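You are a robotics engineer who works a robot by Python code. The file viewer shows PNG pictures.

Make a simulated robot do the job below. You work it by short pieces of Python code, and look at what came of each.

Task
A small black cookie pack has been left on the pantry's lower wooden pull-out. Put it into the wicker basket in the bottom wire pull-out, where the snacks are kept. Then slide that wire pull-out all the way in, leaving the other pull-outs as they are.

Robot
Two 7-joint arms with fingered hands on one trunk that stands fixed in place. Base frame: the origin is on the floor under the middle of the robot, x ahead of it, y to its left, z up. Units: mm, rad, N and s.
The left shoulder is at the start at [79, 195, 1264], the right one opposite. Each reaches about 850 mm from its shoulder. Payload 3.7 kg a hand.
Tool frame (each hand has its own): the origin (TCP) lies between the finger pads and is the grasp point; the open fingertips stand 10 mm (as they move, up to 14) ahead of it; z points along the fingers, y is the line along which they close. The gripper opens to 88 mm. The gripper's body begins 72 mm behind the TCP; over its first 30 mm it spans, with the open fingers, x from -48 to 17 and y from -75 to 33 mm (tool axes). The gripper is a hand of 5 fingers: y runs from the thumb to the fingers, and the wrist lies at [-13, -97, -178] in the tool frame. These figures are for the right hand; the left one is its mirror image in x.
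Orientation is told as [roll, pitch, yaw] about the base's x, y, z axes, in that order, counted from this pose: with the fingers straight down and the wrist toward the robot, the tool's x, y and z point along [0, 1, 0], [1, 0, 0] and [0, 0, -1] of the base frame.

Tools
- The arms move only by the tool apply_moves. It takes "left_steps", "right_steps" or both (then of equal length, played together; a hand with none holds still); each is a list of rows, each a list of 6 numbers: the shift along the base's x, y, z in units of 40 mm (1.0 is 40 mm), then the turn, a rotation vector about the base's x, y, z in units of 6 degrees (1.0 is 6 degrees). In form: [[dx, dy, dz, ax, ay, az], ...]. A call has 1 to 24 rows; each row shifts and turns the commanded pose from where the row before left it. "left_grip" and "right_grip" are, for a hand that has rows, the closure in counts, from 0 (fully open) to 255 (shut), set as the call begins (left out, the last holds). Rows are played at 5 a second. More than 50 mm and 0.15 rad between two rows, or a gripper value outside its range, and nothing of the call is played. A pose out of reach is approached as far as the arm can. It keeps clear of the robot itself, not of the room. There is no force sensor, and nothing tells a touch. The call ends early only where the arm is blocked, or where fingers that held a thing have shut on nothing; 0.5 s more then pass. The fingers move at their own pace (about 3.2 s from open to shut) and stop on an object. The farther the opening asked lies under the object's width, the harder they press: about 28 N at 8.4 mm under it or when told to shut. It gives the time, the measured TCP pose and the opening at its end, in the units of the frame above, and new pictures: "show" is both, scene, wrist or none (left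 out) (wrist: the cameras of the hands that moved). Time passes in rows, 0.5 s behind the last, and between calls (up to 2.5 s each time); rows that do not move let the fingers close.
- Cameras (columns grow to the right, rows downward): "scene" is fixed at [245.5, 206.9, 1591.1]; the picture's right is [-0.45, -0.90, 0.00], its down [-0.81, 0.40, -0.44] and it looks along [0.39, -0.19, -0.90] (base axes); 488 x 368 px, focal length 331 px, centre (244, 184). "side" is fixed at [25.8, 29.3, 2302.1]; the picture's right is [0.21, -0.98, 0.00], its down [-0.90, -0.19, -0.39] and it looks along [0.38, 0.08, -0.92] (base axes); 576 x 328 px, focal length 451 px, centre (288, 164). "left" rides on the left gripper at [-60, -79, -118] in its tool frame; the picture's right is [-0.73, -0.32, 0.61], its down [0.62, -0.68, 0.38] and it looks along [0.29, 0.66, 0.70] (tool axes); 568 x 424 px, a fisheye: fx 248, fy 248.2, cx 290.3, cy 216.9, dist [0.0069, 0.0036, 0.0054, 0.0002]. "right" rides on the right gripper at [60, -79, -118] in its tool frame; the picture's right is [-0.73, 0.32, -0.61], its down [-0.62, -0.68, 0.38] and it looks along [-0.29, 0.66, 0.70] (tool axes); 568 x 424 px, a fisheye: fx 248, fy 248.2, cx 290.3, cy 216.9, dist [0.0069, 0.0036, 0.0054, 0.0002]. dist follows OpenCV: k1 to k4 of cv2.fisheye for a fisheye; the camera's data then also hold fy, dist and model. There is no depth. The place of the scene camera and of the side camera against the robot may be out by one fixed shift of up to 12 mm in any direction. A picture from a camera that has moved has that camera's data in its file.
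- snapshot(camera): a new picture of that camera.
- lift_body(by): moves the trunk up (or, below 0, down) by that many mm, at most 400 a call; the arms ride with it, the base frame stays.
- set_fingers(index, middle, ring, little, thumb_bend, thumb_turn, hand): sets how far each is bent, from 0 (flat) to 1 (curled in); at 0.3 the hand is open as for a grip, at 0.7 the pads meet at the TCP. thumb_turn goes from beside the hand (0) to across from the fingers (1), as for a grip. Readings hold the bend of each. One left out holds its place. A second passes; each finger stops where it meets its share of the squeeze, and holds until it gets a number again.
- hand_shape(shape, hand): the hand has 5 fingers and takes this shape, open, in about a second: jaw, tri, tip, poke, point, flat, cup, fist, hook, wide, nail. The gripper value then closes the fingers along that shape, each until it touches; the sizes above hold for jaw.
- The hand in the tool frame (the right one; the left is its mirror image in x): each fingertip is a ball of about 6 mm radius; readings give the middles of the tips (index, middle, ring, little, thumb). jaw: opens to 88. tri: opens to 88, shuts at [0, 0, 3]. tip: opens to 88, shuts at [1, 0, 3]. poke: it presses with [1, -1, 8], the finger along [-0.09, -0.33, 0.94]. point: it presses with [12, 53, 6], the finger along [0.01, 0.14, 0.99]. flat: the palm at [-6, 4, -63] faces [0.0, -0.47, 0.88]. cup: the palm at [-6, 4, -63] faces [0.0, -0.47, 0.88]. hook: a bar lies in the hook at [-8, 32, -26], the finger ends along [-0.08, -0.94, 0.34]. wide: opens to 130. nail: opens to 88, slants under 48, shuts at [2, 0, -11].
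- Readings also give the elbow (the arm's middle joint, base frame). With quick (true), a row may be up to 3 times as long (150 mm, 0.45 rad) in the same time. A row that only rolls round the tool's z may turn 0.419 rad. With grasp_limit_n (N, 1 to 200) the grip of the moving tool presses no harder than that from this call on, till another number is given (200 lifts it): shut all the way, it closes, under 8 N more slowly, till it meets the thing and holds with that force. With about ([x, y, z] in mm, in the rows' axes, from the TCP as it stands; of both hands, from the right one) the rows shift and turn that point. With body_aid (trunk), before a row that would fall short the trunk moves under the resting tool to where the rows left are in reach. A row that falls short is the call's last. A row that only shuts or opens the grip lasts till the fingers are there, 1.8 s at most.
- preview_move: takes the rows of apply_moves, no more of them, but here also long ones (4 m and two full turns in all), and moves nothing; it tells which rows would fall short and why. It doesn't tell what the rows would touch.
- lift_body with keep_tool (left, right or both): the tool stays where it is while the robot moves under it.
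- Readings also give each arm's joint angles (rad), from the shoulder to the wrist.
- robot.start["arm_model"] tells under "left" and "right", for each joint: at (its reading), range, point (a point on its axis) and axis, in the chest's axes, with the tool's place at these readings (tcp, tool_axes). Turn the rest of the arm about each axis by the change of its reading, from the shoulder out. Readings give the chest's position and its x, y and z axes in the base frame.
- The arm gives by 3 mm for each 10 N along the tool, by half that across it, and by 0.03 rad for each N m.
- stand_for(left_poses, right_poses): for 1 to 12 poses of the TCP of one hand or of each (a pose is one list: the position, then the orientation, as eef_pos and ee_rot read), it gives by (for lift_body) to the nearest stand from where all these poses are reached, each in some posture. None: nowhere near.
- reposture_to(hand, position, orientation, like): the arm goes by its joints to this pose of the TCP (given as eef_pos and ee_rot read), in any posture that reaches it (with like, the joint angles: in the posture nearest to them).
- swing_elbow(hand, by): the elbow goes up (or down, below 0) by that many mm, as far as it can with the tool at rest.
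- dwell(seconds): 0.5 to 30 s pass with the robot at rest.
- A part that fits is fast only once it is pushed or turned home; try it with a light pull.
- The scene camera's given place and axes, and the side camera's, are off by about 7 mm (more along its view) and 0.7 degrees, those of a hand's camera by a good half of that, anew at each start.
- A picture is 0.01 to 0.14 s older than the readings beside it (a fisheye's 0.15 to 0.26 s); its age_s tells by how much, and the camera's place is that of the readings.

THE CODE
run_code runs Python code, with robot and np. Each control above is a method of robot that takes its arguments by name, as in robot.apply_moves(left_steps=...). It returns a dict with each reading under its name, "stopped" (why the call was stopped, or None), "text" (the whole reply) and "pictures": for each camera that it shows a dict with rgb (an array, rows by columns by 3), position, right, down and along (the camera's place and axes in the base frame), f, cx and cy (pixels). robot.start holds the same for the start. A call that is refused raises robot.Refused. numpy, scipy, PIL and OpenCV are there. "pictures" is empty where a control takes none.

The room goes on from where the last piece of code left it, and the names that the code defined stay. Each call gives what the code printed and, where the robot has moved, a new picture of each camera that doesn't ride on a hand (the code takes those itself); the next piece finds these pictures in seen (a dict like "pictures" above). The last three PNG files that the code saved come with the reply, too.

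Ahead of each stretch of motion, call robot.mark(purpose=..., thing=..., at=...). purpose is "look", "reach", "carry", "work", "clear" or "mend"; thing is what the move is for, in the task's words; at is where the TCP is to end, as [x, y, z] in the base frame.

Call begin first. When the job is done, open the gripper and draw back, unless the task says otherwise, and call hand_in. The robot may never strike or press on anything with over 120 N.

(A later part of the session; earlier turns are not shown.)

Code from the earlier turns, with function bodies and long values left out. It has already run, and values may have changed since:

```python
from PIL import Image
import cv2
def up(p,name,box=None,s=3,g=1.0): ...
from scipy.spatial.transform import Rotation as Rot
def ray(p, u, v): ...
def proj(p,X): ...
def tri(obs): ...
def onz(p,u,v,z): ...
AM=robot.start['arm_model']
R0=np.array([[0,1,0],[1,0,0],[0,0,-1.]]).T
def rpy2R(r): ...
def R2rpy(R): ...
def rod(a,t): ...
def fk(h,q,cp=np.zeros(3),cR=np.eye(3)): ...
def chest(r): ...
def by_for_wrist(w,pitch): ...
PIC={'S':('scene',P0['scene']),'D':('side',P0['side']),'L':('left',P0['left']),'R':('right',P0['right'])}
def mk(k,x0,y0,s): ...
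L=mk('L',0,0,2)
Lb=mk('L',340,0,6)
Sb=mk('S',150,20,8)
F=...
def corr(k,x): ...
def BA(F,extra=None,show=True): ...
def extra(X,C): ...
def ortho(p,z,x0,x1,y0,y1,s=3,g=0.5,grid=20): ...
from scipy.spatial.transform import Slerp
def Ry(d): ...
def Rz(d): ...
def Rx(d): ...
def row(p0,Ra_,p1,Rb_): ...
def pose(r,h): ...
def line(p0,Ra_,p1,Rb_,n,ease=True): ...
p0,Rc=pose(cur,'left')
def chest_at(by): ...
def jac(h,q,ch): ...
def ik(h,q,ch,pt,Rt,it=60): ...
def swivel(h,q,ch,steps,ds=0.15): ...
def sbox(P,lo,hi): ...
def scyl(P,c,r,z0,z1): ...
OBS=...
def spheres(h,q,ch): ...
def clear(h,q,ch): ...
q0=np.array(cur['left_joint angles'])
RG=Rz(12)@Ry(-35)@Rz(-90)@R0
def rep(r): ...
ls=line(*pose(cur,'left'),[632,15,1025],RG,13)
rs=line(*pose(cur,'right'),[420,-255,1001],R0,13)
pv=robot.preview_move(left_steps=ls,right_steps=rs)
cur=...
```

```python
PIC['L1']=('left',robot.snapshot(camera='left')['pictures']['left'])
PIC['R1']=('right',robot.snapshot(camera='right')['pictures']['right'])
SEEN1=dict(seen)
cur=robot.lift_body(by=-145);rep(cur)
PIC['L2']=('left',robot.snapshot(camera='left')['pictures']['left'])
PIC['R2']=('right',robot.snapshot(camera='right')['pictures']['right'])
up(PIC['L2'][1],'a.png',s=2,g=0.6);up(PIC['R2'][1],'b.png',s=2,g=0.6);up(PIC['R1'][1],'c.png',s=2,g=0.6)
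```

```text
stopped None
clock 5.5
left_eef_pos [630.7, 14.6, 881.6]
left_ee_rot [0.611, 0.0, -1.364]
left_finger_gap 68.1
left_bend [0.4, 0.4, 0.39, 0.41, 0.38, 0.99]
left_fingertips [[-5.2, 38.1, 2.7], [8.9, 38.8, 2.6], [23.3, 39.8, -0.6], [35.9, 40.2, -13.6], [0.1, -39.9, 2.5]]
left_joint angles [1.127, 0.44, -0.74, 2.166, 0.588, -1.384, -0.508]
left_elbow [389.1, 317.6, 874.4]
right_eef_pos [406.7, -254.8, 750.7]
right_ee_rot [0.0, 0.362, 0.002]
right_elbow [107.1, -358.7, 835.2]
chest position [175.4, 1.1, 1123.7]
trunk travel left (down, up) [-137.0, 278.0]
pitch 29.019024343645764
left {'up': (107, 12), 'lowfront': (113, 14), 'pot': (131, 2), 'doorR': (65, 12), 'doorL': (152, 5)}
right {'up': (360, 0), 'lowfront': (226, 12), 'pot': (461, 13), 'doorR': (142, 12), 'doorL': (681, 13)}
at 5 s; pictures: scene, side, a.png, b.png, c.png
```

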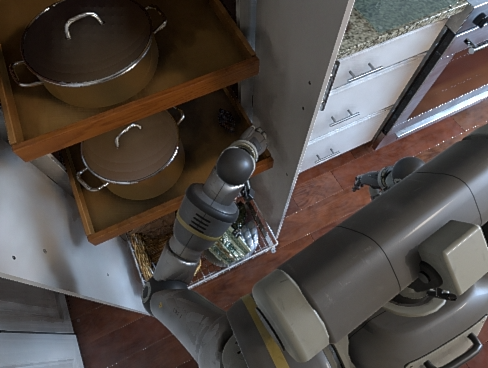

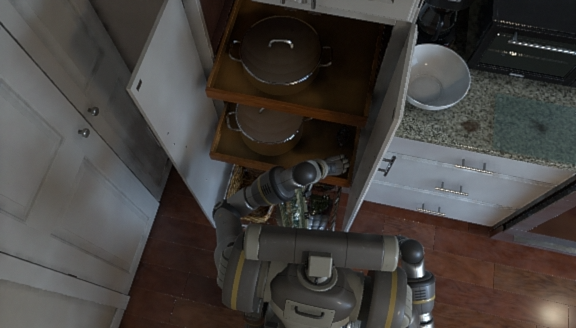

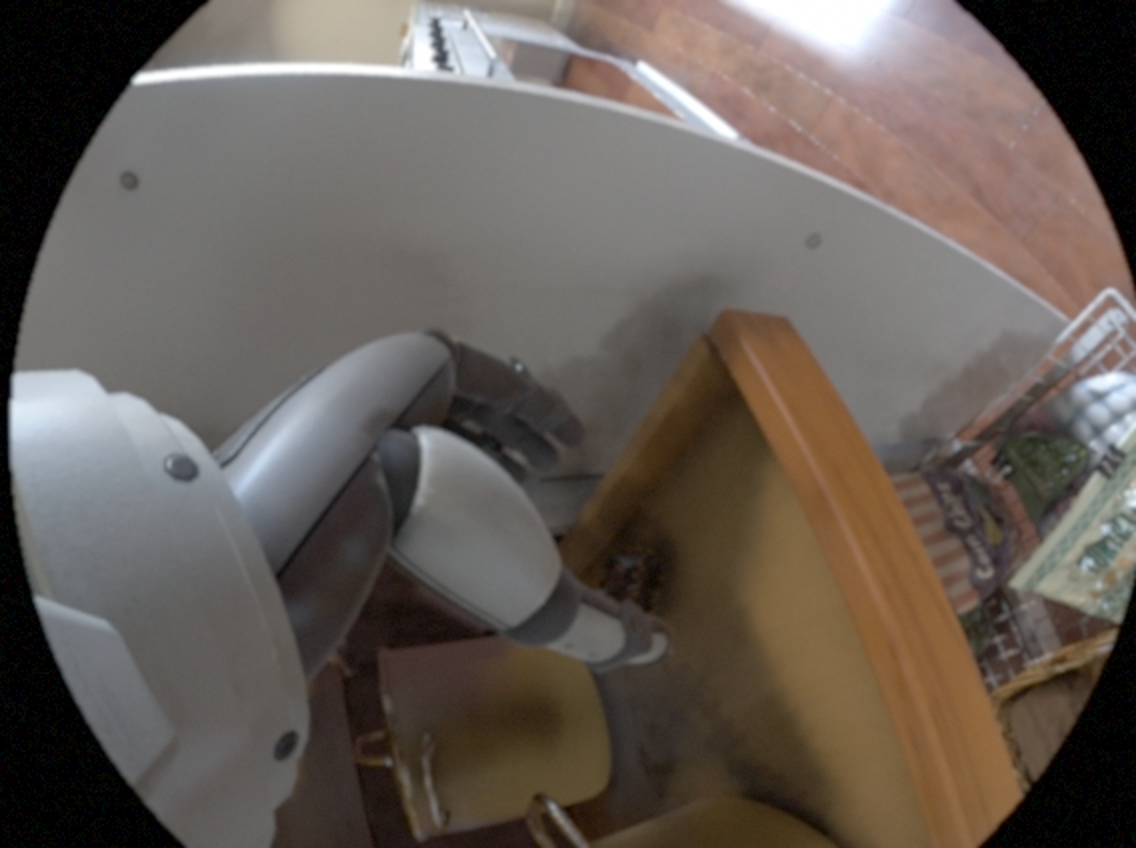

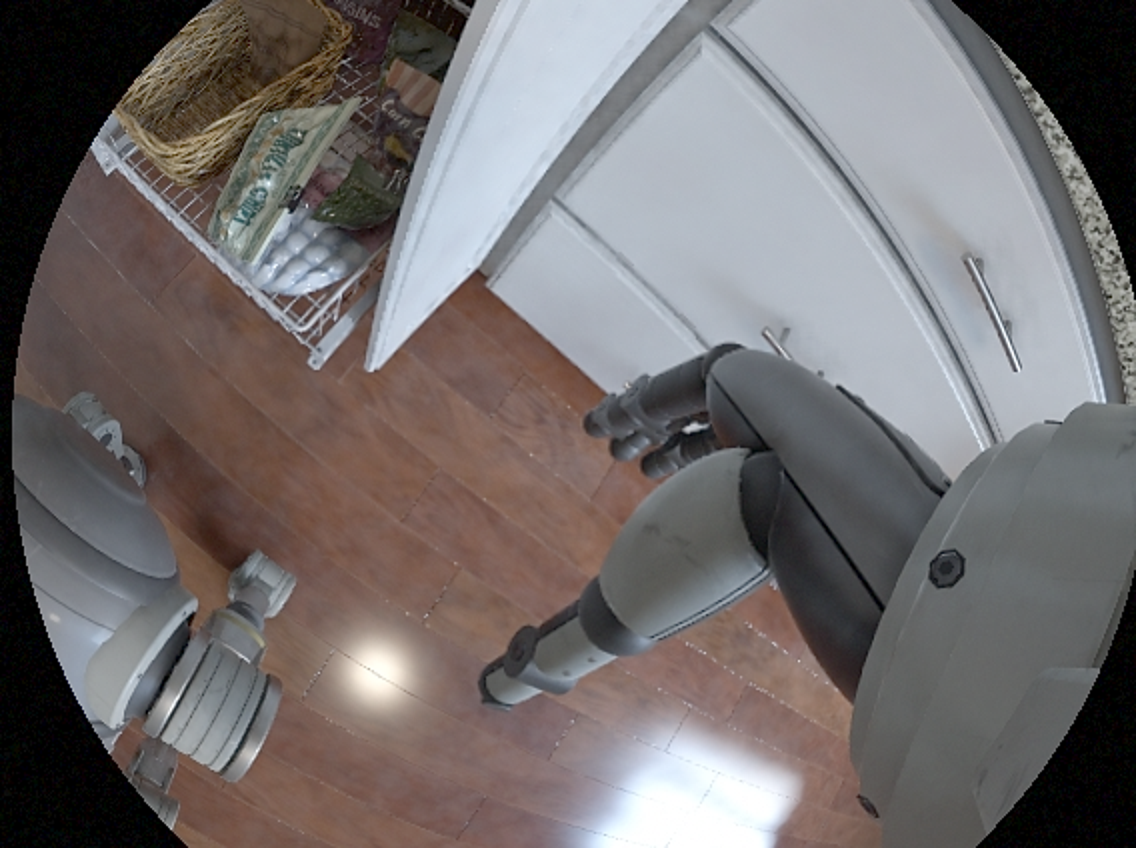

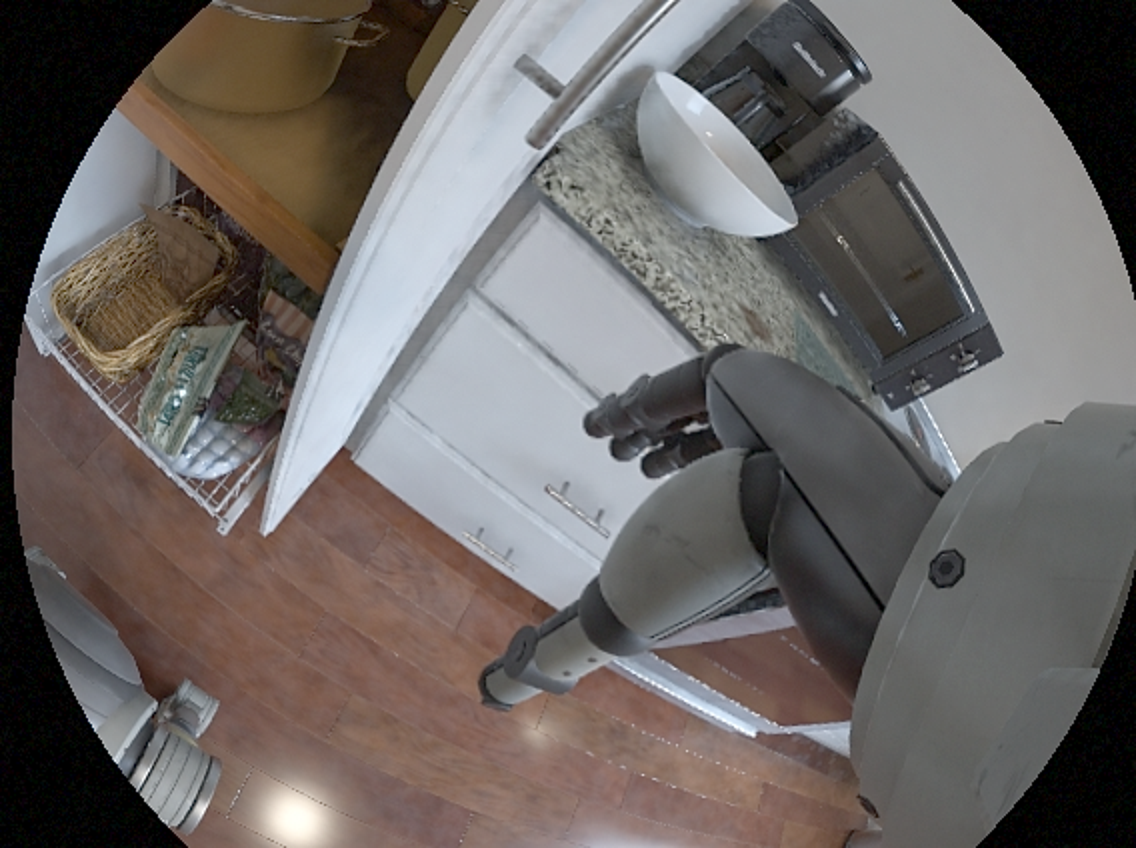

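```python
L1=mk('L1',0,0,2);L2=mk('L2',0,0,2);R1=mk('R1',0,0,2);R2=mk('R2',0,0,2)
F['door hole1']+=[L1(302,168)]
F['door hole2']+=[L1(513.5,178.5),L2(129,181)]
F['door hole3']+=[L1(933,283),L2(813.5,241)]
F['low FR joint']+=[L1(880,351),L2(706,334)]
F['low FR bot']+=[L1(923,341),L2(787,317)]
F['wire FR']+=[L1(1123,310),L2(1113,290)]
F['bag1']+=[L1(1050,547),L2(1009,585),R1(247,321),R2(361,98)]
F['cookie']+=[L1(782,546)]
F['rail R']+=[R1(223,529),R2(316,362)]
F['rail L']+=[R1(45,351),R2(109,170)]
F['door R bot']+=[R1(263,535),R2(366,371)]
F['clip']+=[R1(196,404),R2(293,197),L2(1108,463)]
F['low FL top']=[L(630,574)]+[('S',88.5,237.5)]
def extra(X,C):
    return [(X[a][2]-X[b][2])/2 for a,b in [('wire FR','wire FL'),('rail R','rail L'),('door R bot','door L bot'),('up FR bot','up FL bot'),('lid foot R','lid foot L'),('uplid foot R','uplid foot L')]]+list((X['door hole1'][:2]-X['door hole3'][:2])/2)
xc,C,X=BA(F,extra)
z=X['cookie'][2]
ims=[ortho(C[k],z,730,890,-100,70,s=3.5) for k in ['S','R','L1','L2']]
Image.fromarray(np.vstack([np.hstack(ims[:2]),np.hstack(ims[2:])])).save('a.png')
up(C['L1'],'b.png',box=(330,160,480,310),s=8,g=0.5)
up(C['L2'],'c.png',box=(260,150,430,330),s=7,g=0.5)
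```

```text
[[  0.71   0.26 -15.9   -0.62  -0.08  -0.23]
 [ -2.44  -1.04  -3.36  -0.62  -0.25  -0.04]
 [  1.7    1.94   0.13   0.03  -0.11   0.04]
 [ -0.54  -0.91  -0.45   0.34   0.11   0.19]]
cookie [792.52  -5.79 788.9 ] [0.5, 0.5, 0.7, 0.2, 0.5]
low FR joint [622.31 -63.51 802.13] [0.3, 0.5, 0.1, 0.1, 0.2]
low FR bot [607.32 -64.6  759.43] [0.1, 1.0, 0.2, 0.4, 0.7, 0.6]
low FL top [641.84 471.15 749.45] [0.2, 0.2]
up FR joint [ 729.85  -62.17 1071.53] [0.6, 0.4]
up FR bot [ 719.19  -63.74 1026.45] [0.3, 0.5, 0.1]
up FL top [ 721.7   455.25 1071.79] [0.1, 0.1]
up FL bot [ 719.91  457.58 1026.45] [0.1, 0.2]
wire FR [480.43 -50.63 374.52] [0.1, 0.4, 0.2, 0.8, 2.5]
wire FL [478.47 449.81 374.44] [0.4, 0.2, 1.7, 0.5]
rail R [488.52 -51.2  222.1 ] [0.1, 0.6, 0.3, 0.4, 0.4, 0.5]
rail L [486.26 445.69 221.63] [0.4, 0.1, 0.9, 0.3, 1.3]
door R bot [ 544.44 -104.33  139.81] [0.6, 0.3, 0.6, 1.5]
door L bot [490.62 507.34 139.66] [0.7, 0.5, 0.4]
door L hole [585.49 505.38 561.76] [0.5, 0.5]
bag1 [735.34 124.52 394.12] [0.2, 0.8, 0.7, 1.4, 3.3, 0.7, 0.8, 0.1]
bag3 [651.53 219.16 360.11] [0.7, 1.7, 0.4, 0.5]
clip [581.33  74.81 381.06] [0.6, 0.3, 0.5, 0.4, 2.0, 0.4, 0.7]
door hole1 [ 580.85  -99.53 1115.72] [0.4, 0.1, 0.0]
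door hole2 [ 580.91  -99.33 1039.  ] [0.1, 0.2, 0.1, 0.1]
door hole3 [579.64 -99.42 733.64] [0.5, 0.7, 0.7, 0.8, 0.5]
pot handle R [795.77 114.9  878.83] [0.4, 1.2, 2.6]
lid foot R [788.84 230.42 908.26] [0.0, 0.2, 0.2]
lid foot L [760.98 297.88 909.12] [0.4, 0.1, 0.3, 0.4]
uplid foot R [ 890.52  211.9  1132.18] [0.7, 0.5, 0.0]
uplid foot L [ 879.65  282.2  1132.32] [0.6, 0.3, 0.4]
hinge [ 823.8  -108.38  768.36] [0.2, 0.2]
at 5 s; pictures: a.png, b.png, c.png
```

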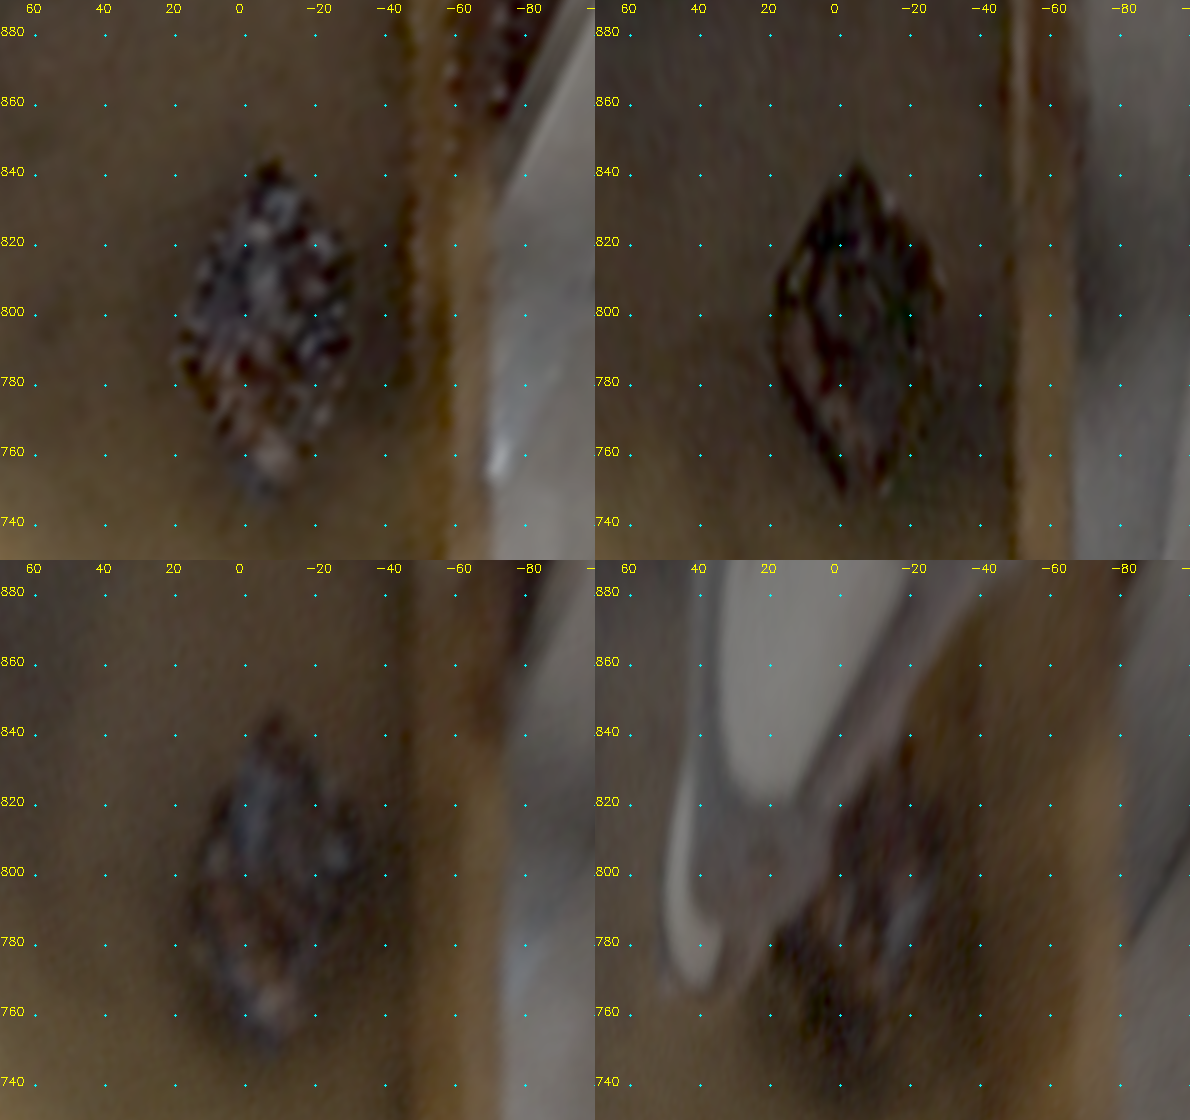

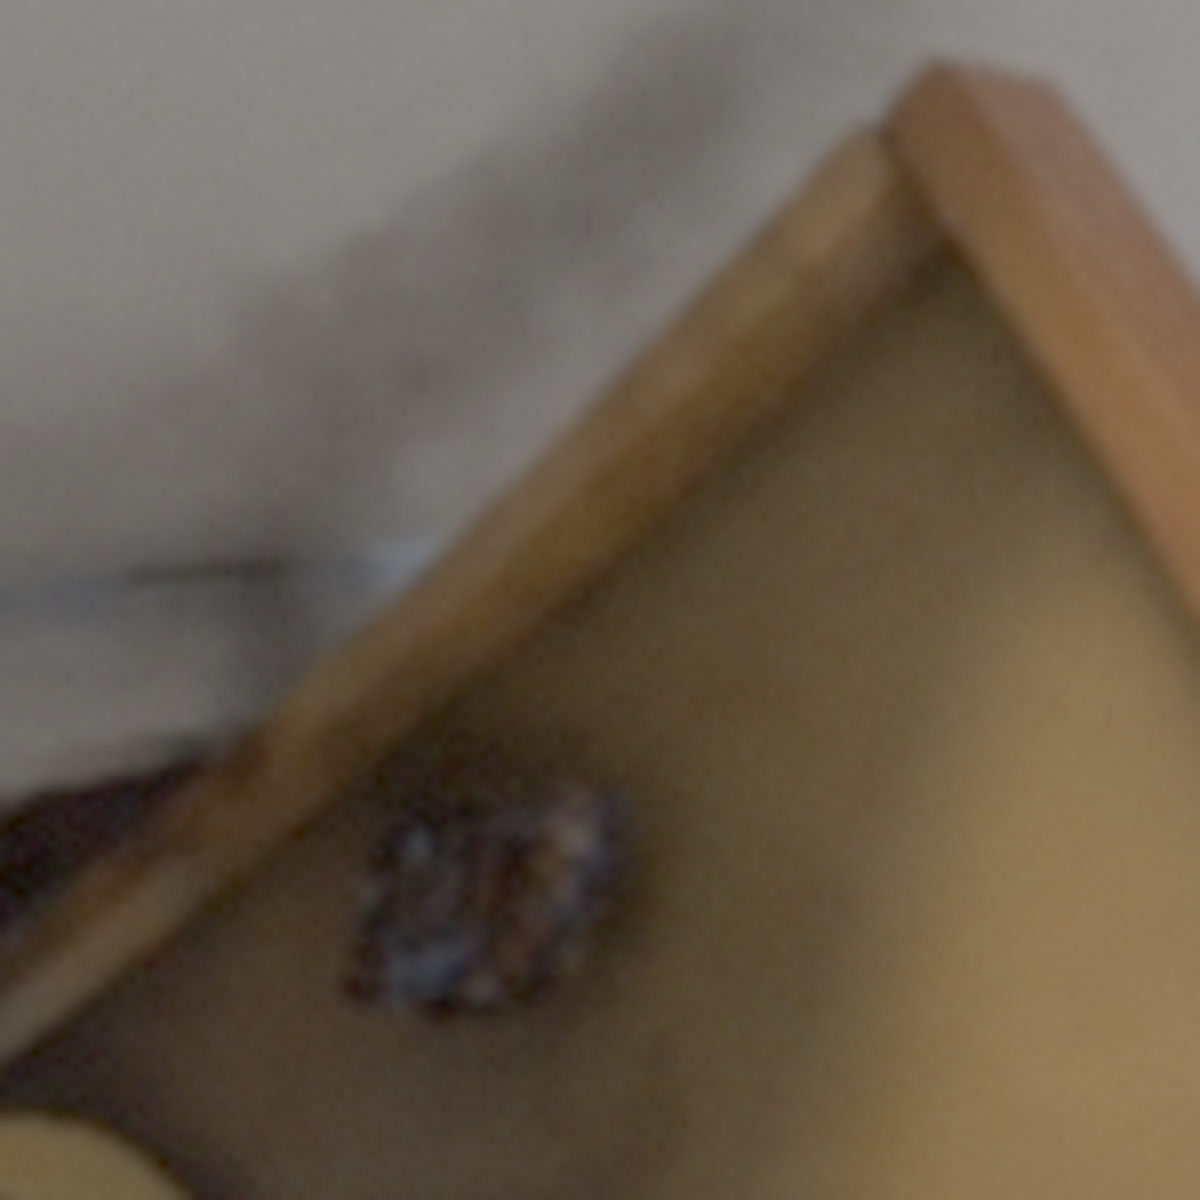

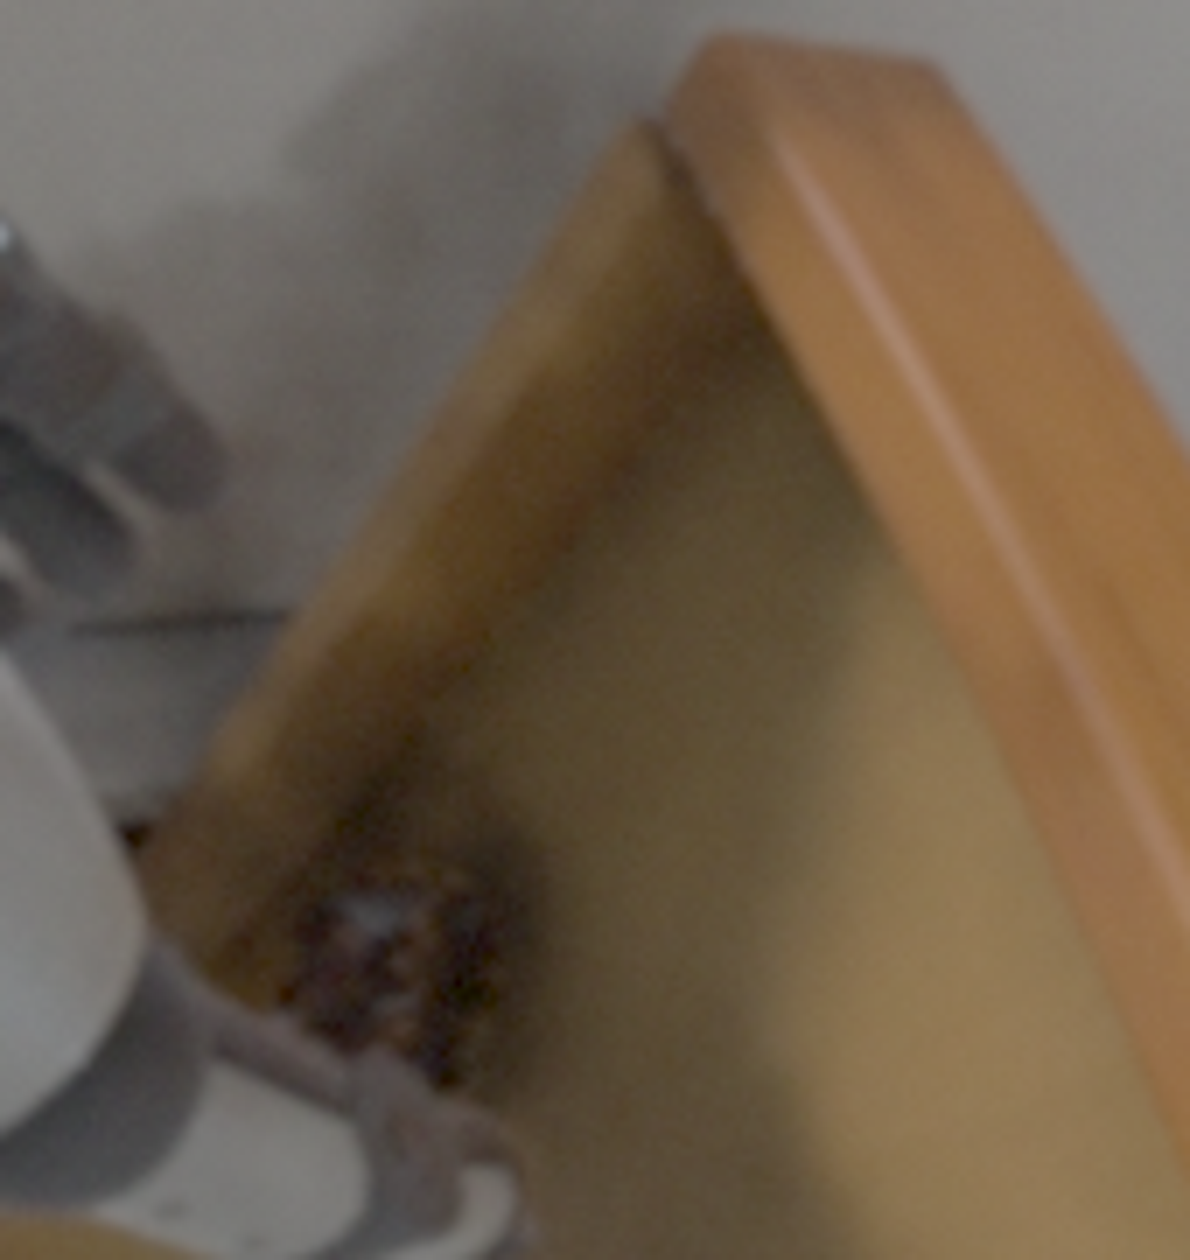

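```python
def onp(k,u,v,ax,val):
    o,d=ray(C[k],u,v);return o+d*(val-o[ax])/d[ax]
L1b=mk('L1',330,160,8);L2c=mk('L2',260,150,7)
for o in [L1b(700,485),L1b(550,620),L1b(900,300),L1b(100,1015),L2c(600,520),L2c(700,390),L2c(480,680),Lb(900,695),Lb(800,632),Lb(400,430),Sb(870,1030),Sb(800,915),Sb(620,625)]:
    print(o[0],onp(*o,1,-51.5),onp(*o,1,-48))
ch=chest(cur);q=np.array(cur['left_joint angles'])
for yaw,tilt in [(12,35),(12,30),(18,30),(12,25)]:
    Rg=Rz(yaw)@Ry(-tilt)@Rz(-90)@R0
    for pt in [[765,-8,825],[792,-5,784]]:
        q3,e=ik('left',q,ch,np.array(pt),Rg);print(yaw,tilt,pt,fk('left',q3,*ch)[2][3],clear('left',q3,ch))
q3,e=ik('left',q,ch,np.array([792,-5,784]),RG)
for qq in swivel('left',q3,ch,3,0.35): print('   ',fk('left',qq,*ch)[2][3].round(),clear('left',qq,ch))
ims=[ortho(C[k],895,620,920,80,440,s=1.8) for k in ['S','R','L','D']]
Image.fromarray(np.vstack([np.hstack(ims[:2]),np.hstack(ims[2:])])).save('a.png')
```

```text
L1 [708.1  -51.5  774.04] [702.12 -48.   783.12]
L1 [756.77 -51.5  774.51] [749.37 -48.   783.58]
L1 [651.74 -51.5  771.75] [647.4  -48.   780.89]
L1 [983.37 -51.5  760.91] [969.4  -48.   770.37]
L2 [700.83 -51.5  771.24] [695.05 -48.   776.21]
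L2 [665.23 -51.5  772.82] [660.48 -48.   777.74]
L2 [756.41 -51.5  767.15] [749.02 -48.   772.24]
L [672.01 -51.5  774.84] [669.22 -48.   779.52]
L [718.89 -51.5  776.16] [715.59 -48.   780.83]
L [948.91 -51.5  777.06] [943.06 -48.   781.72]
S [670.34 -51.5  777.9 ] [664.55 -48.   788.99]
S [727.02 -51.5  776.22] [720.47 -48.   787.34]
S [886.5  -51.5  767.65] [877.81 -48.   778.88]
12 35 [765, -8, 825] [433.91 265.53 893.28] {'up': (39, 0), 'lowfront': (69, 13), 'pot': (48, 2), 'doorR': (41, 12), 'doorL': (188, 5)}
12 35 [792, -5, 784] [437.04 253.34 893.22] {'up': (57, 0), 'lowfront': (36, 13), 'pot': (30, 2), 'doorR': (45, 12), 'doorL': (199, 5)}
12 30 [765, -8, 825] [440.87 260.78 899.63] {'up': (24, 0), 'lowfront': (79, 13), 'pot': (42, 2), 'doorR': (43, 12), 'doorL': (191, 5)}
12 30 [792, -5, 784] [444.52 247.62 900.33] {'up': (46, 0), 'lowfront': (48, 13), 'pot': (22, 2), 'doorR': (46, 12), 'doorL': (203, 5)}
18 30 [765, -8, 825] [438.17 253.59 894.55] {'up': (29, 0), 'lowfront': (79, 13), 'pot': (51, 2), 'doorR': (40, 12), 'doorL': (198, 5)}
18 30 [792, -5, 784] [441.02 241.58 894.93] {'up': (48, 0), 'lowfront': (45, 13), 'pot': (32, 2), 'doorR': (43, 12), 'doorL': (209, 5)}
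12 25 [765, -8, 825] [447.96 255.18 906.45] {'up': (9, 0), 'lowfront': (85, 3), 'pot': (36, 2), 'doorR': (44, 12), 'doorL': (195, 5)}
12 25 [792, -5, 784] [451.96 241.19 907.9 ] {'up': (38, 0), 'lowfront': (60, 13), 'pot': (15, 2), 'doorR': (47, 12), 'doorL': (208, 5)}
    [391. 131. 853.] {'up': (57, 0), 'lowfront': (36, 13), 'pot': (57, 0), 'doorR': (45, 12), 'doorL': (326, 9)}
    [404. 177. 856.] {'up': (57, 0), 'lowfront': (36, 13), 'pot': (57, 0), 'doorR': (45, 12), 'doorL': (281, 5)}
    [419. 219. 870.] {'up': (57, 0), 'lowfront': (36, 13), 'pot': (44, 2), 'doorR': (45, 12), 'doorL': (237, 5)}
    [437. 253. 893.] {'up': (57, 0), 'lowfront': (36, 13), 'pot': (30, 2), 'doorR': (45, 12), 'doorL': (199, 5)}
    [455. 279. 924.] {'up': (57, 0), 'lowfront': (35, 13), 'pot': (20, 2), 'doorR': (45, 12), 'doorL': (170, 5)}
    [472. 296. 959.] {'up': (57, 0), 'lowfront': (35, 13), 'pot': (16, 2), 'doorR': (45, 12), 'doorL': (152, 5)}
    [487. 303. 996.] {'up': (57, 0), 'lowfront': (35, 13), 'pot': (19, 2), 'doorR': (45, 12), 'doorL': (144, 5)}
at 5 s; pictures: a.png
```

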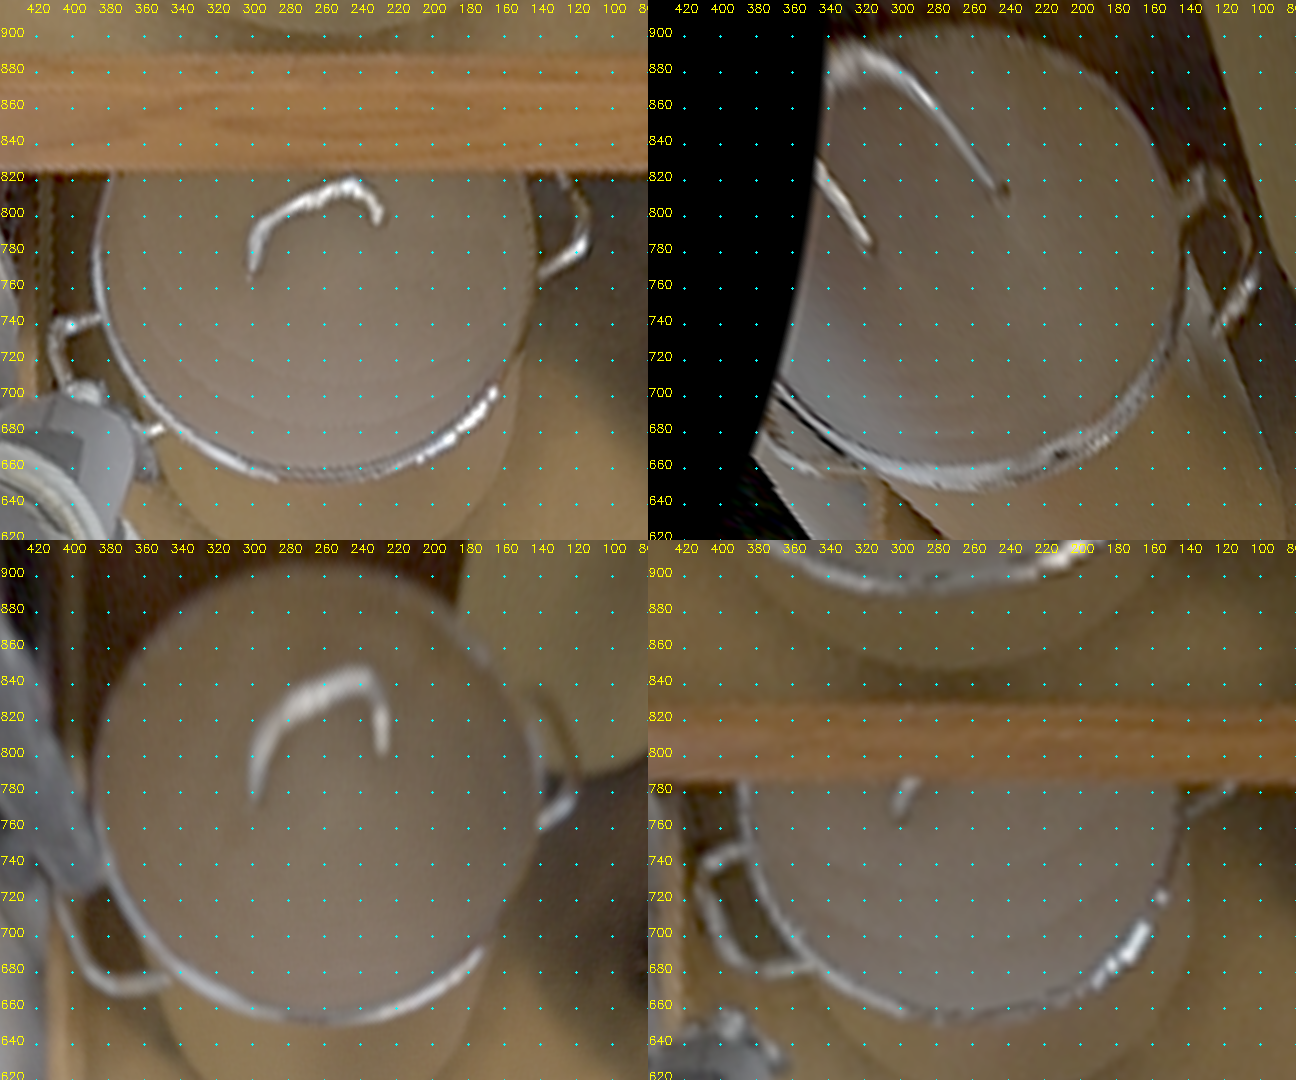

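```python
p,R=pose(cur,'left')
for nm,(u,v) in dict(tip=(570,432),o1=(583,423),o2=(560,398),o3=(530,376),o4=(500,358),o5=(470,346),o6=(440,333),c1=(545,408),c2=(510,386),c3=(460,368)).items():
    o,d=ray(C['L2'],u/2,v/2);o=R.T@(o-p);d=R.T@d
    print(nm,o+d*(-5.5-o[0])/d[0],o+d*(-9-o[0])/d[0])
print([proj(C['L2'],p+R@t)*2 for t in np.array(cur['left_fingertips'])])
ls=line(p,R,[768,-3,820],RG,7)
pv=robot.preview_move(left_steps=ls);print(pv['text'][:300])
if pv['text'].startswith('every row'):
    cur=robot.apply_moves(left_steps=ls);rep(cur)
    PIC['L3']=('left',robot.snapshot(camera='left')['pictures']['left']);C['L3']=corr('L3',xc)
    up(C['L3'],'a.png',s=2,g=0.55);up(C['L3'],'b.png',box=(220,140,420,360),s=6,g=0.5)
```

```text
tip [-5.5  37.48  3.24] [-9.   29.82 -4.57]
o1 [-5.5  51.29 18.32] [-9.   42.74  9.53]
o2 [-5.5  59.89  7.96] [-9.   50.78 -0.16]
o3 [-5.5  61.38 -9.03] [ -9.    52.17 -16.04]
o4 [ -5.5   59.5  -25.46] [ -9.    50.41 -31.41]
o5 [ -5.5   53.42 -41.08] [ -9.    44.73 -46.02]
o6 [ -5.5   48.89 -54.54] [ -9.    40.49 -58.6 ]
c1 [-5.5  43.59 -7.81] [ -9.    35.53 -14.9 ]
c2 [ -5.5   43.41 -25.42] [ -9.    35.36 -31.37]
c3 [ -5.5   35.03 -48.87] [ -9.    27.53 -53.3 ]
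[array([567.92, 430.78]), array([539.65, 453.43]), array([506.61, 471.92]), array([459.04, 479.56]), array([641.45, 636.5 ])]
every row is in reach
left fingertips at the last pose, as now bent (base frame): [[775.0, -42.0, 814.0], [786.0, -39.0, 822.0], [796.0, -38.0, 832.0], [799.0, -38.0, 850.0], [762.0, 36.0, 816.0]]
stopped None
clock 7.3
left_eef_pos [769.2, -4.0, 819.8]
left_ee_rot [0.607, 0.002, -1.363]
left_finger_gap 68.1
left_bend [0.4, 0.4, 0.39, 0.41, 0.38, 0.99]
left_fingertips [[-5.2, 38.1, 2.7], [8.9, 38.8, 2.6], [23.3, 39.8, -0.6], [35.9, 40.2, -13.6], [0.1, -39.9, 2.5]]
left_joint angles [1.272, 0.281, -0.778, 1.536, 0.67, -1.052, -0.787]
left_elbow [434.5, 265.6, 894.6]
right_eef_pos [406.2, -254.2, 749.2]
right_ee_rot [0.0, 0.363, 0.0]
right_elbow [107.1, -358.7, 835.2]
chest position [175.0, -0.3, 1122.7]
trunk travel left (down, up) [-137.0, 278.0]
pitch 29.09112309559585
left {'up': (40, 0), 'lowfront': (63, 13), 'pot': (44, 2), 'doorR': (45, 12), 'doorL': (186, 5)}
right {'up': (361, 0), 'lowfront': (228, 12), 'pot': (463, 13), 'doorR': (143, 12), 'doorL': (682, 13)}
at 7 s; pictures: scene, side, a.png, b.png
```

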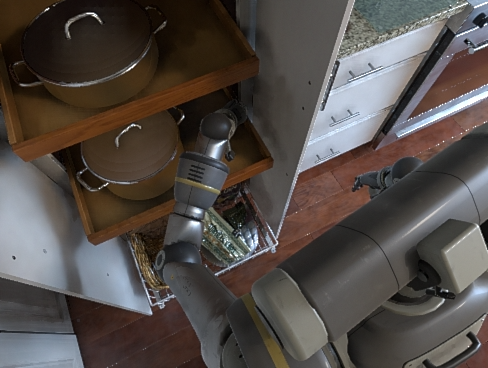

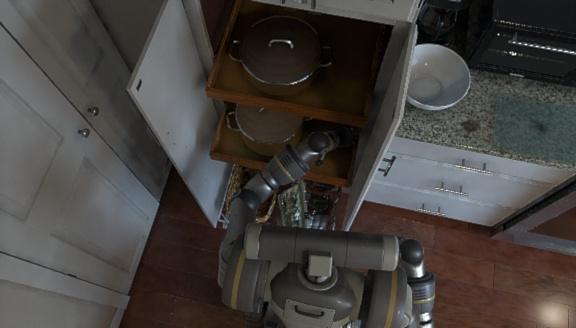

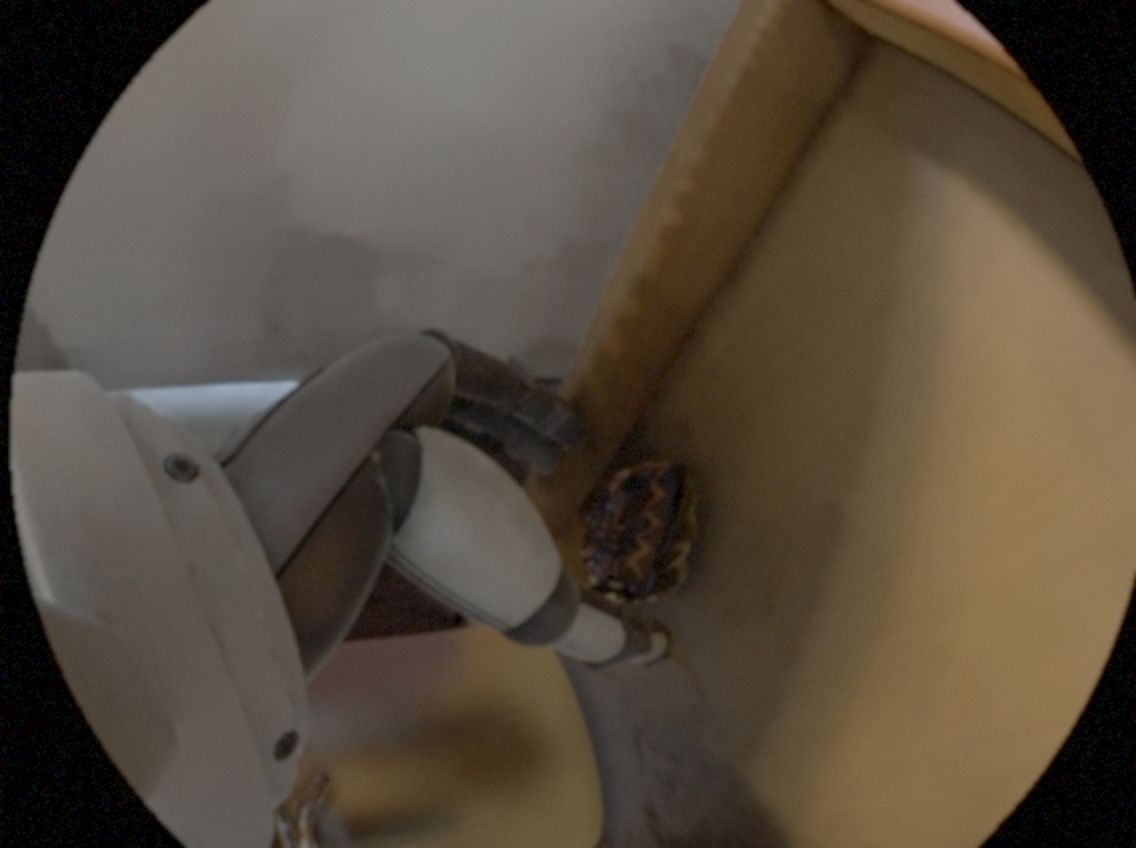

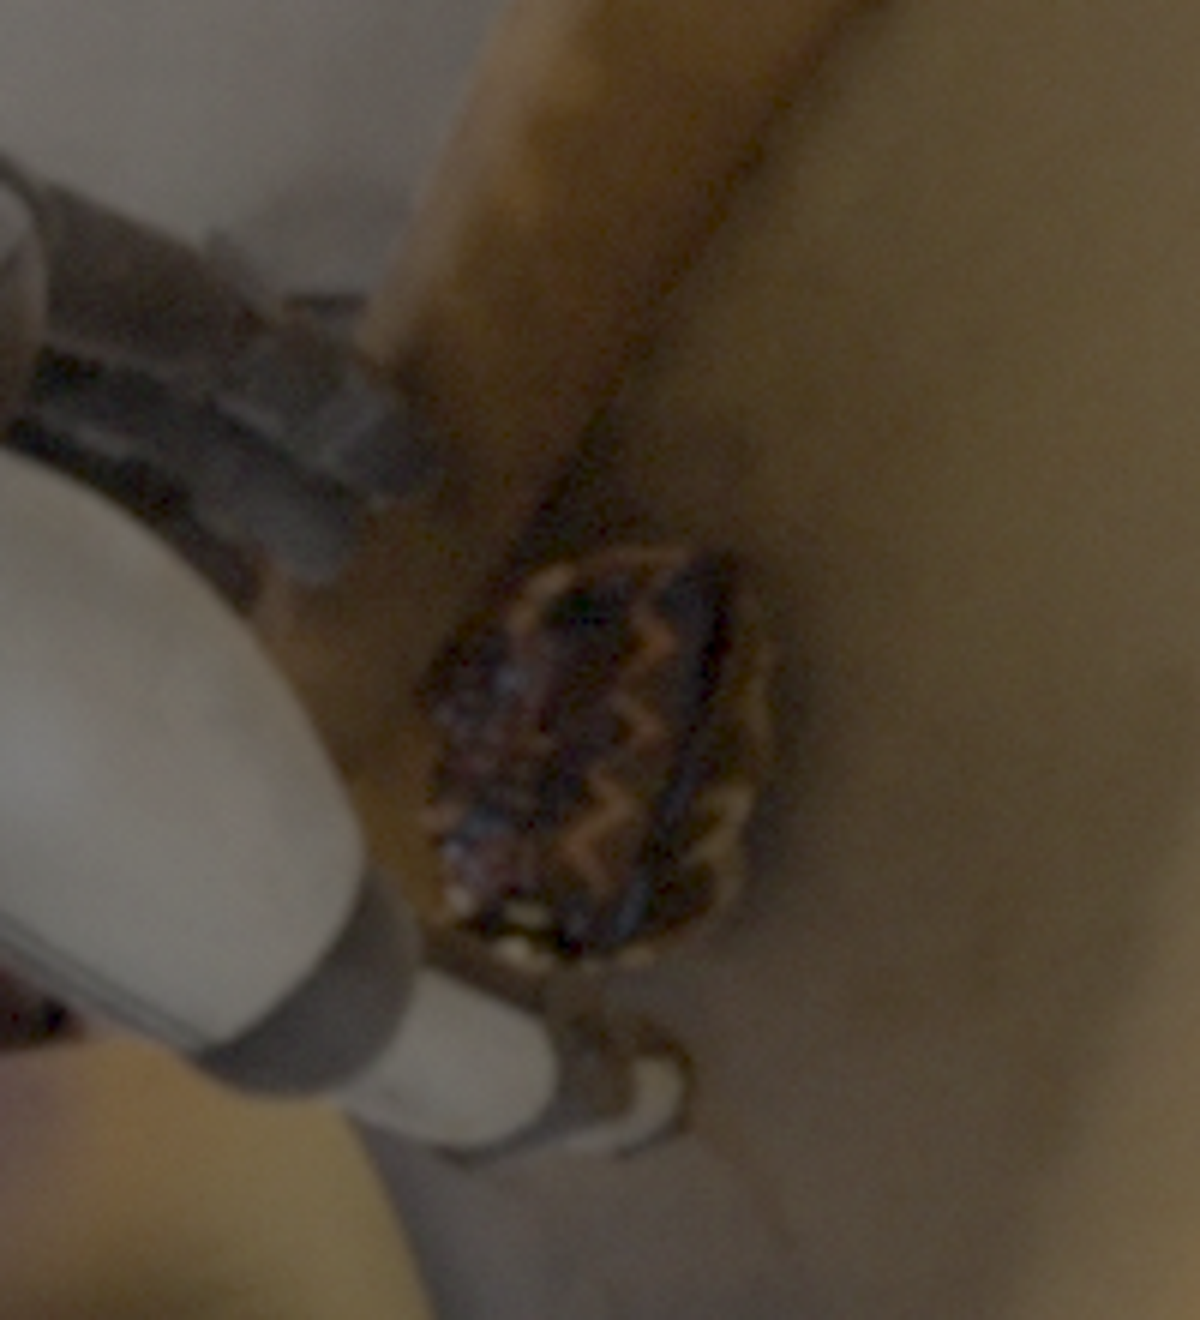

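```python
from matplotlib.path import Path
```

```text
Traceback (most recent call last):
  File "code15", line 2, in <module>
    from matplotlib.path import Path
ModuleNotFoundError: No module named 'matplotlib'
at 7 s; pictures: none, as the robot has not moved
```

```python
SIL={'L3':(220,140,6,[(735,552),(690,548),(620,552),(545,568),(510,605),(450,640),(420,690),(428,770),(425,830),(445,920),(500,960),(580,970),(650,955),(735,900),(757,800),(772,740),(770,660),(755,590)]),
'L1':(330,160,8,[(625,795),(570,785),(510,800),(410,815),(375,860),(345,990),(440,1018),(520,1000),(580,950),(625,870)]),
'R':(225,100,14,[(275,490),(285,320),(360,255),(470,250),(550,265),(590,370),(580,455),(490,540),(340,545)]),
'S':(200,90,14,[(275,262),(310,262),(400,300),(470,390),(490,480),(480,590),(430,600),(370,560),(270,495),(250,400)]),
'L':(405,70,14,[(230,300),(330,270),(450,250),(560,330),(635,490),(600,530),(520,570),(440,585),(310,490)])}
gx,gy,gz=np.arange(740,850,1.),np.arange(-45,35,1.),np.arange(766,820,1.)
G=np.stack(np.meshgrid(gx,gy,gz,indexing='ij'),-1);ok=np.ones(G.shape[:3],bool)
for k,(x0,y0,s_,poly) in SIL.items():
    m=np.zeros((1400,1400),np.uint8);cv2.fillPoly(m,[np.array(poly,np.int32)],1);m=cv2.dilate(m,np.ones((s_+1,s_+1),np.uint8))
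    uv=np.clip(((proj(C[k],G)-[x0,y0])*s_).astype(int),0,1399);ok&=m[uv[...,1],uv[...,0]]>0
for i in range(0,len(gz),3):
    P=G[:,:,i][ok[:,:,i]]
    if len(P): print(gz[i],len(P),P.mean(0)[:2],'x',P[:,0].min(),P[:,0].max(),'y',P[:,1].min(),P[P[:,1]<=P[:,1].min()+1,0].mean().round(),P[:,1].max(),P[P[:,1]>=P[:,1].max()-1,0].mean().round())
print(G[ok].mean(0))
L3=mk('L3',0,0,2)
for o in [L3(800,165),L3(700,325),L3(630,435)]: print('junction',onp(*o,1,-51.5),onp(*o,2,774))
for o in [L3(703,70),L3(630,235),L3(575,360)]: print('top',onp(*o,1,-62),onp(*o,2,803))
Image.fromarray(np.hstack([ortho(C['L3'],z,730,890,-80,60,s=4) for z in (783,792)])).save('a.png')
```

```text
766.0 2094 [816.5  -12.61] x 780.0 849.0 y -31.0 826.0 10.0 811.0
769.0 2288 [813.84 -11.97] x 776.0 849.0 y -31.0 822.0 11.0 808.0
772.0 2485 [811.18 -11.31] x 772.0 849.0 y -31.0 817.0 12.0 806.0
775.0 2659 [808.45 -10.62] x 767.0 849.0 y -31.0 815.0 13.0 805.0
778.0 2811 [805.76  -9.96] x 763.0 849.0 y -31.0 811.0 13.0 801.0
781.0 2930 [802.98  -9.14] x 760.0 849.0 y -31.0 809.0 14.0 799.0
784.0 2998 [800.05  -8.35] x 756.0 847.0 y -31.0 807.0 15.0 797.0
787.0 3027 [797.27  -7.56] x 752.0 844.0 y -31.0 804.0 15.0 793.0
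790.0 3018 [794.31  -6.75] x 749.0 841.0 y -31.0 800.0 16.0 791.0
793.0 2942 [791.55  -6.05] x 746.0 837.0 y -30.0 798.0 16.0 787.0
796.0 2867 [788.96  -5.3 ] x 744.0 833.0 y -29.0 796.0 17.0 785.0
799.0 2739 [786.06  -4.56] x 741.0 828.0 y -28.0 795.0 17.0 780.0
802.0 2536 [782.66  -3.75] x 740.0 821.0 y -27.0 795.0 17.0 777.0
805.0 2233 [778.57  -2.48] x 740.0 814.0 y -24.0 793.0 17.0 774.0
808.0 1881 [774.48  -1.35] x 740.0 807.0 y -22.0 787.0 16.0 770.0
811.0 1582 [770.28   0.02] x 740.0 800.0 y -19.0 781.0 16.0 766.0
814.0 1268 [766.2    1.12] x 740.0 793.0 y -16.0 775.0 15.0 761.0
817.0 1010 [762.09   2.52] x 740.0 786.0 y -13.0 769.0 15.0 757.0
[793.73  -6.58 789.86]
junction [664.17 -51.5  777.48] [665.01 -54.93 774.  ]
junction [727.51 -51.5  777.51] [730.52 -54.97 774.  ]
junction [791.81 -51.5  776.84] [795.99 -54.28 774.  ]
top [651.92 -62.   811.68] [653.54 -76.14 803.  ]
top [703.93 -62.   810.7 ] [711.07 -74.37 803.  ]
top [757.63 -62.   810.4 ] [770.13 -73.84 803.  ]
at 7 s; pictures: a.png
```

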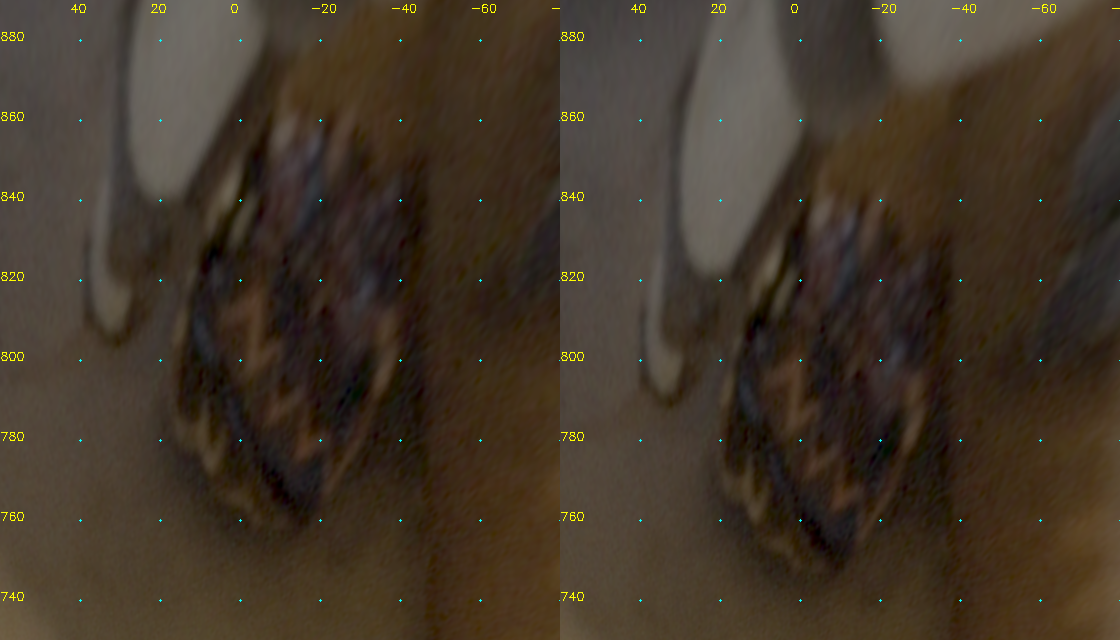

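```python
cmdp=np.array([768,-3,820.]);cmdR=RG
RG2=Rz(11)@Ry(-33)@Rz(-90)@R0
wp=[[772,0.5,810],[778,2,800],[785,2,793],[790,2,790.5],[792.5,2,790]]
sl=Slerp([0,1],Rot.from_matrix([cmdR,RG2]))(np.linspace(0,1,6)).as_matrix()
ps=[cmdp]+[np.array(w,float) for w in wp]
ls=[row(ps[i],sl[i],ps[i+1],sl[i+1]) for i in range(5)]
cur=robot.apply_moves(left_steps=ls);rep(cur)
PIC['L4']=('left',robot.snapshot(camera='left')['pictures']['left']);C['L4']=corr('L4',xc)
up(C['L4'],'b.png',box=(200,140,400,360),s=5,g=0.5)
Image.fromarray(np.hstack([ortho(C[k],790,730,890,-80,60,s=4) for k in ('L3','L4')])).save('a.png')
```

```text
stopped None
clock 8.7
left_eef_pos [793.7, 3.2, 792.0]
left_ee_rot [0.583, -0.012, -1.373]
left_finger_gap 67.1
left_bend [0.39, 0.41, 0.39, 0.41, 0.38, 0.99]
left_fingertips [[-5.3, 38.7, 3.0], [9.7, 36.2, 2.8], [23.3, 39.8, -0.6], [35.9, 40.2, -13.6], [0.1, -39.9, 2.5]]
left_joint angles [1.293, 0.255, -0.777, 1.361, 0.761, -0.956, -0.906]
left_elbow [442.8, 257.7, 896.7]
right_eef_pos [406.5, -253.2, 749.0]
right_ee_rot [0.0, 0.363, 0.0]
right_elbow [109.0, -357.1, 833.3]
chest position [175.1, 0.7, 1122.2]
trunk travel left (down, up) [-137.0, 278.0]
pitch 29.038682642497157
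left {'up': (48, 0), 'lowfront': (45, 13), 'pot': (21, 2), 'doorR': (55, 12), 'doorL': (193, 5)}
right {'up': (361, 0), 'lowfront': (227, 12), 'pot': (462, 13), 'doorR': (143, 12), 'doorL': (681, 13)}
at 9 s; pictures: scene, side, b.png, a.png
```

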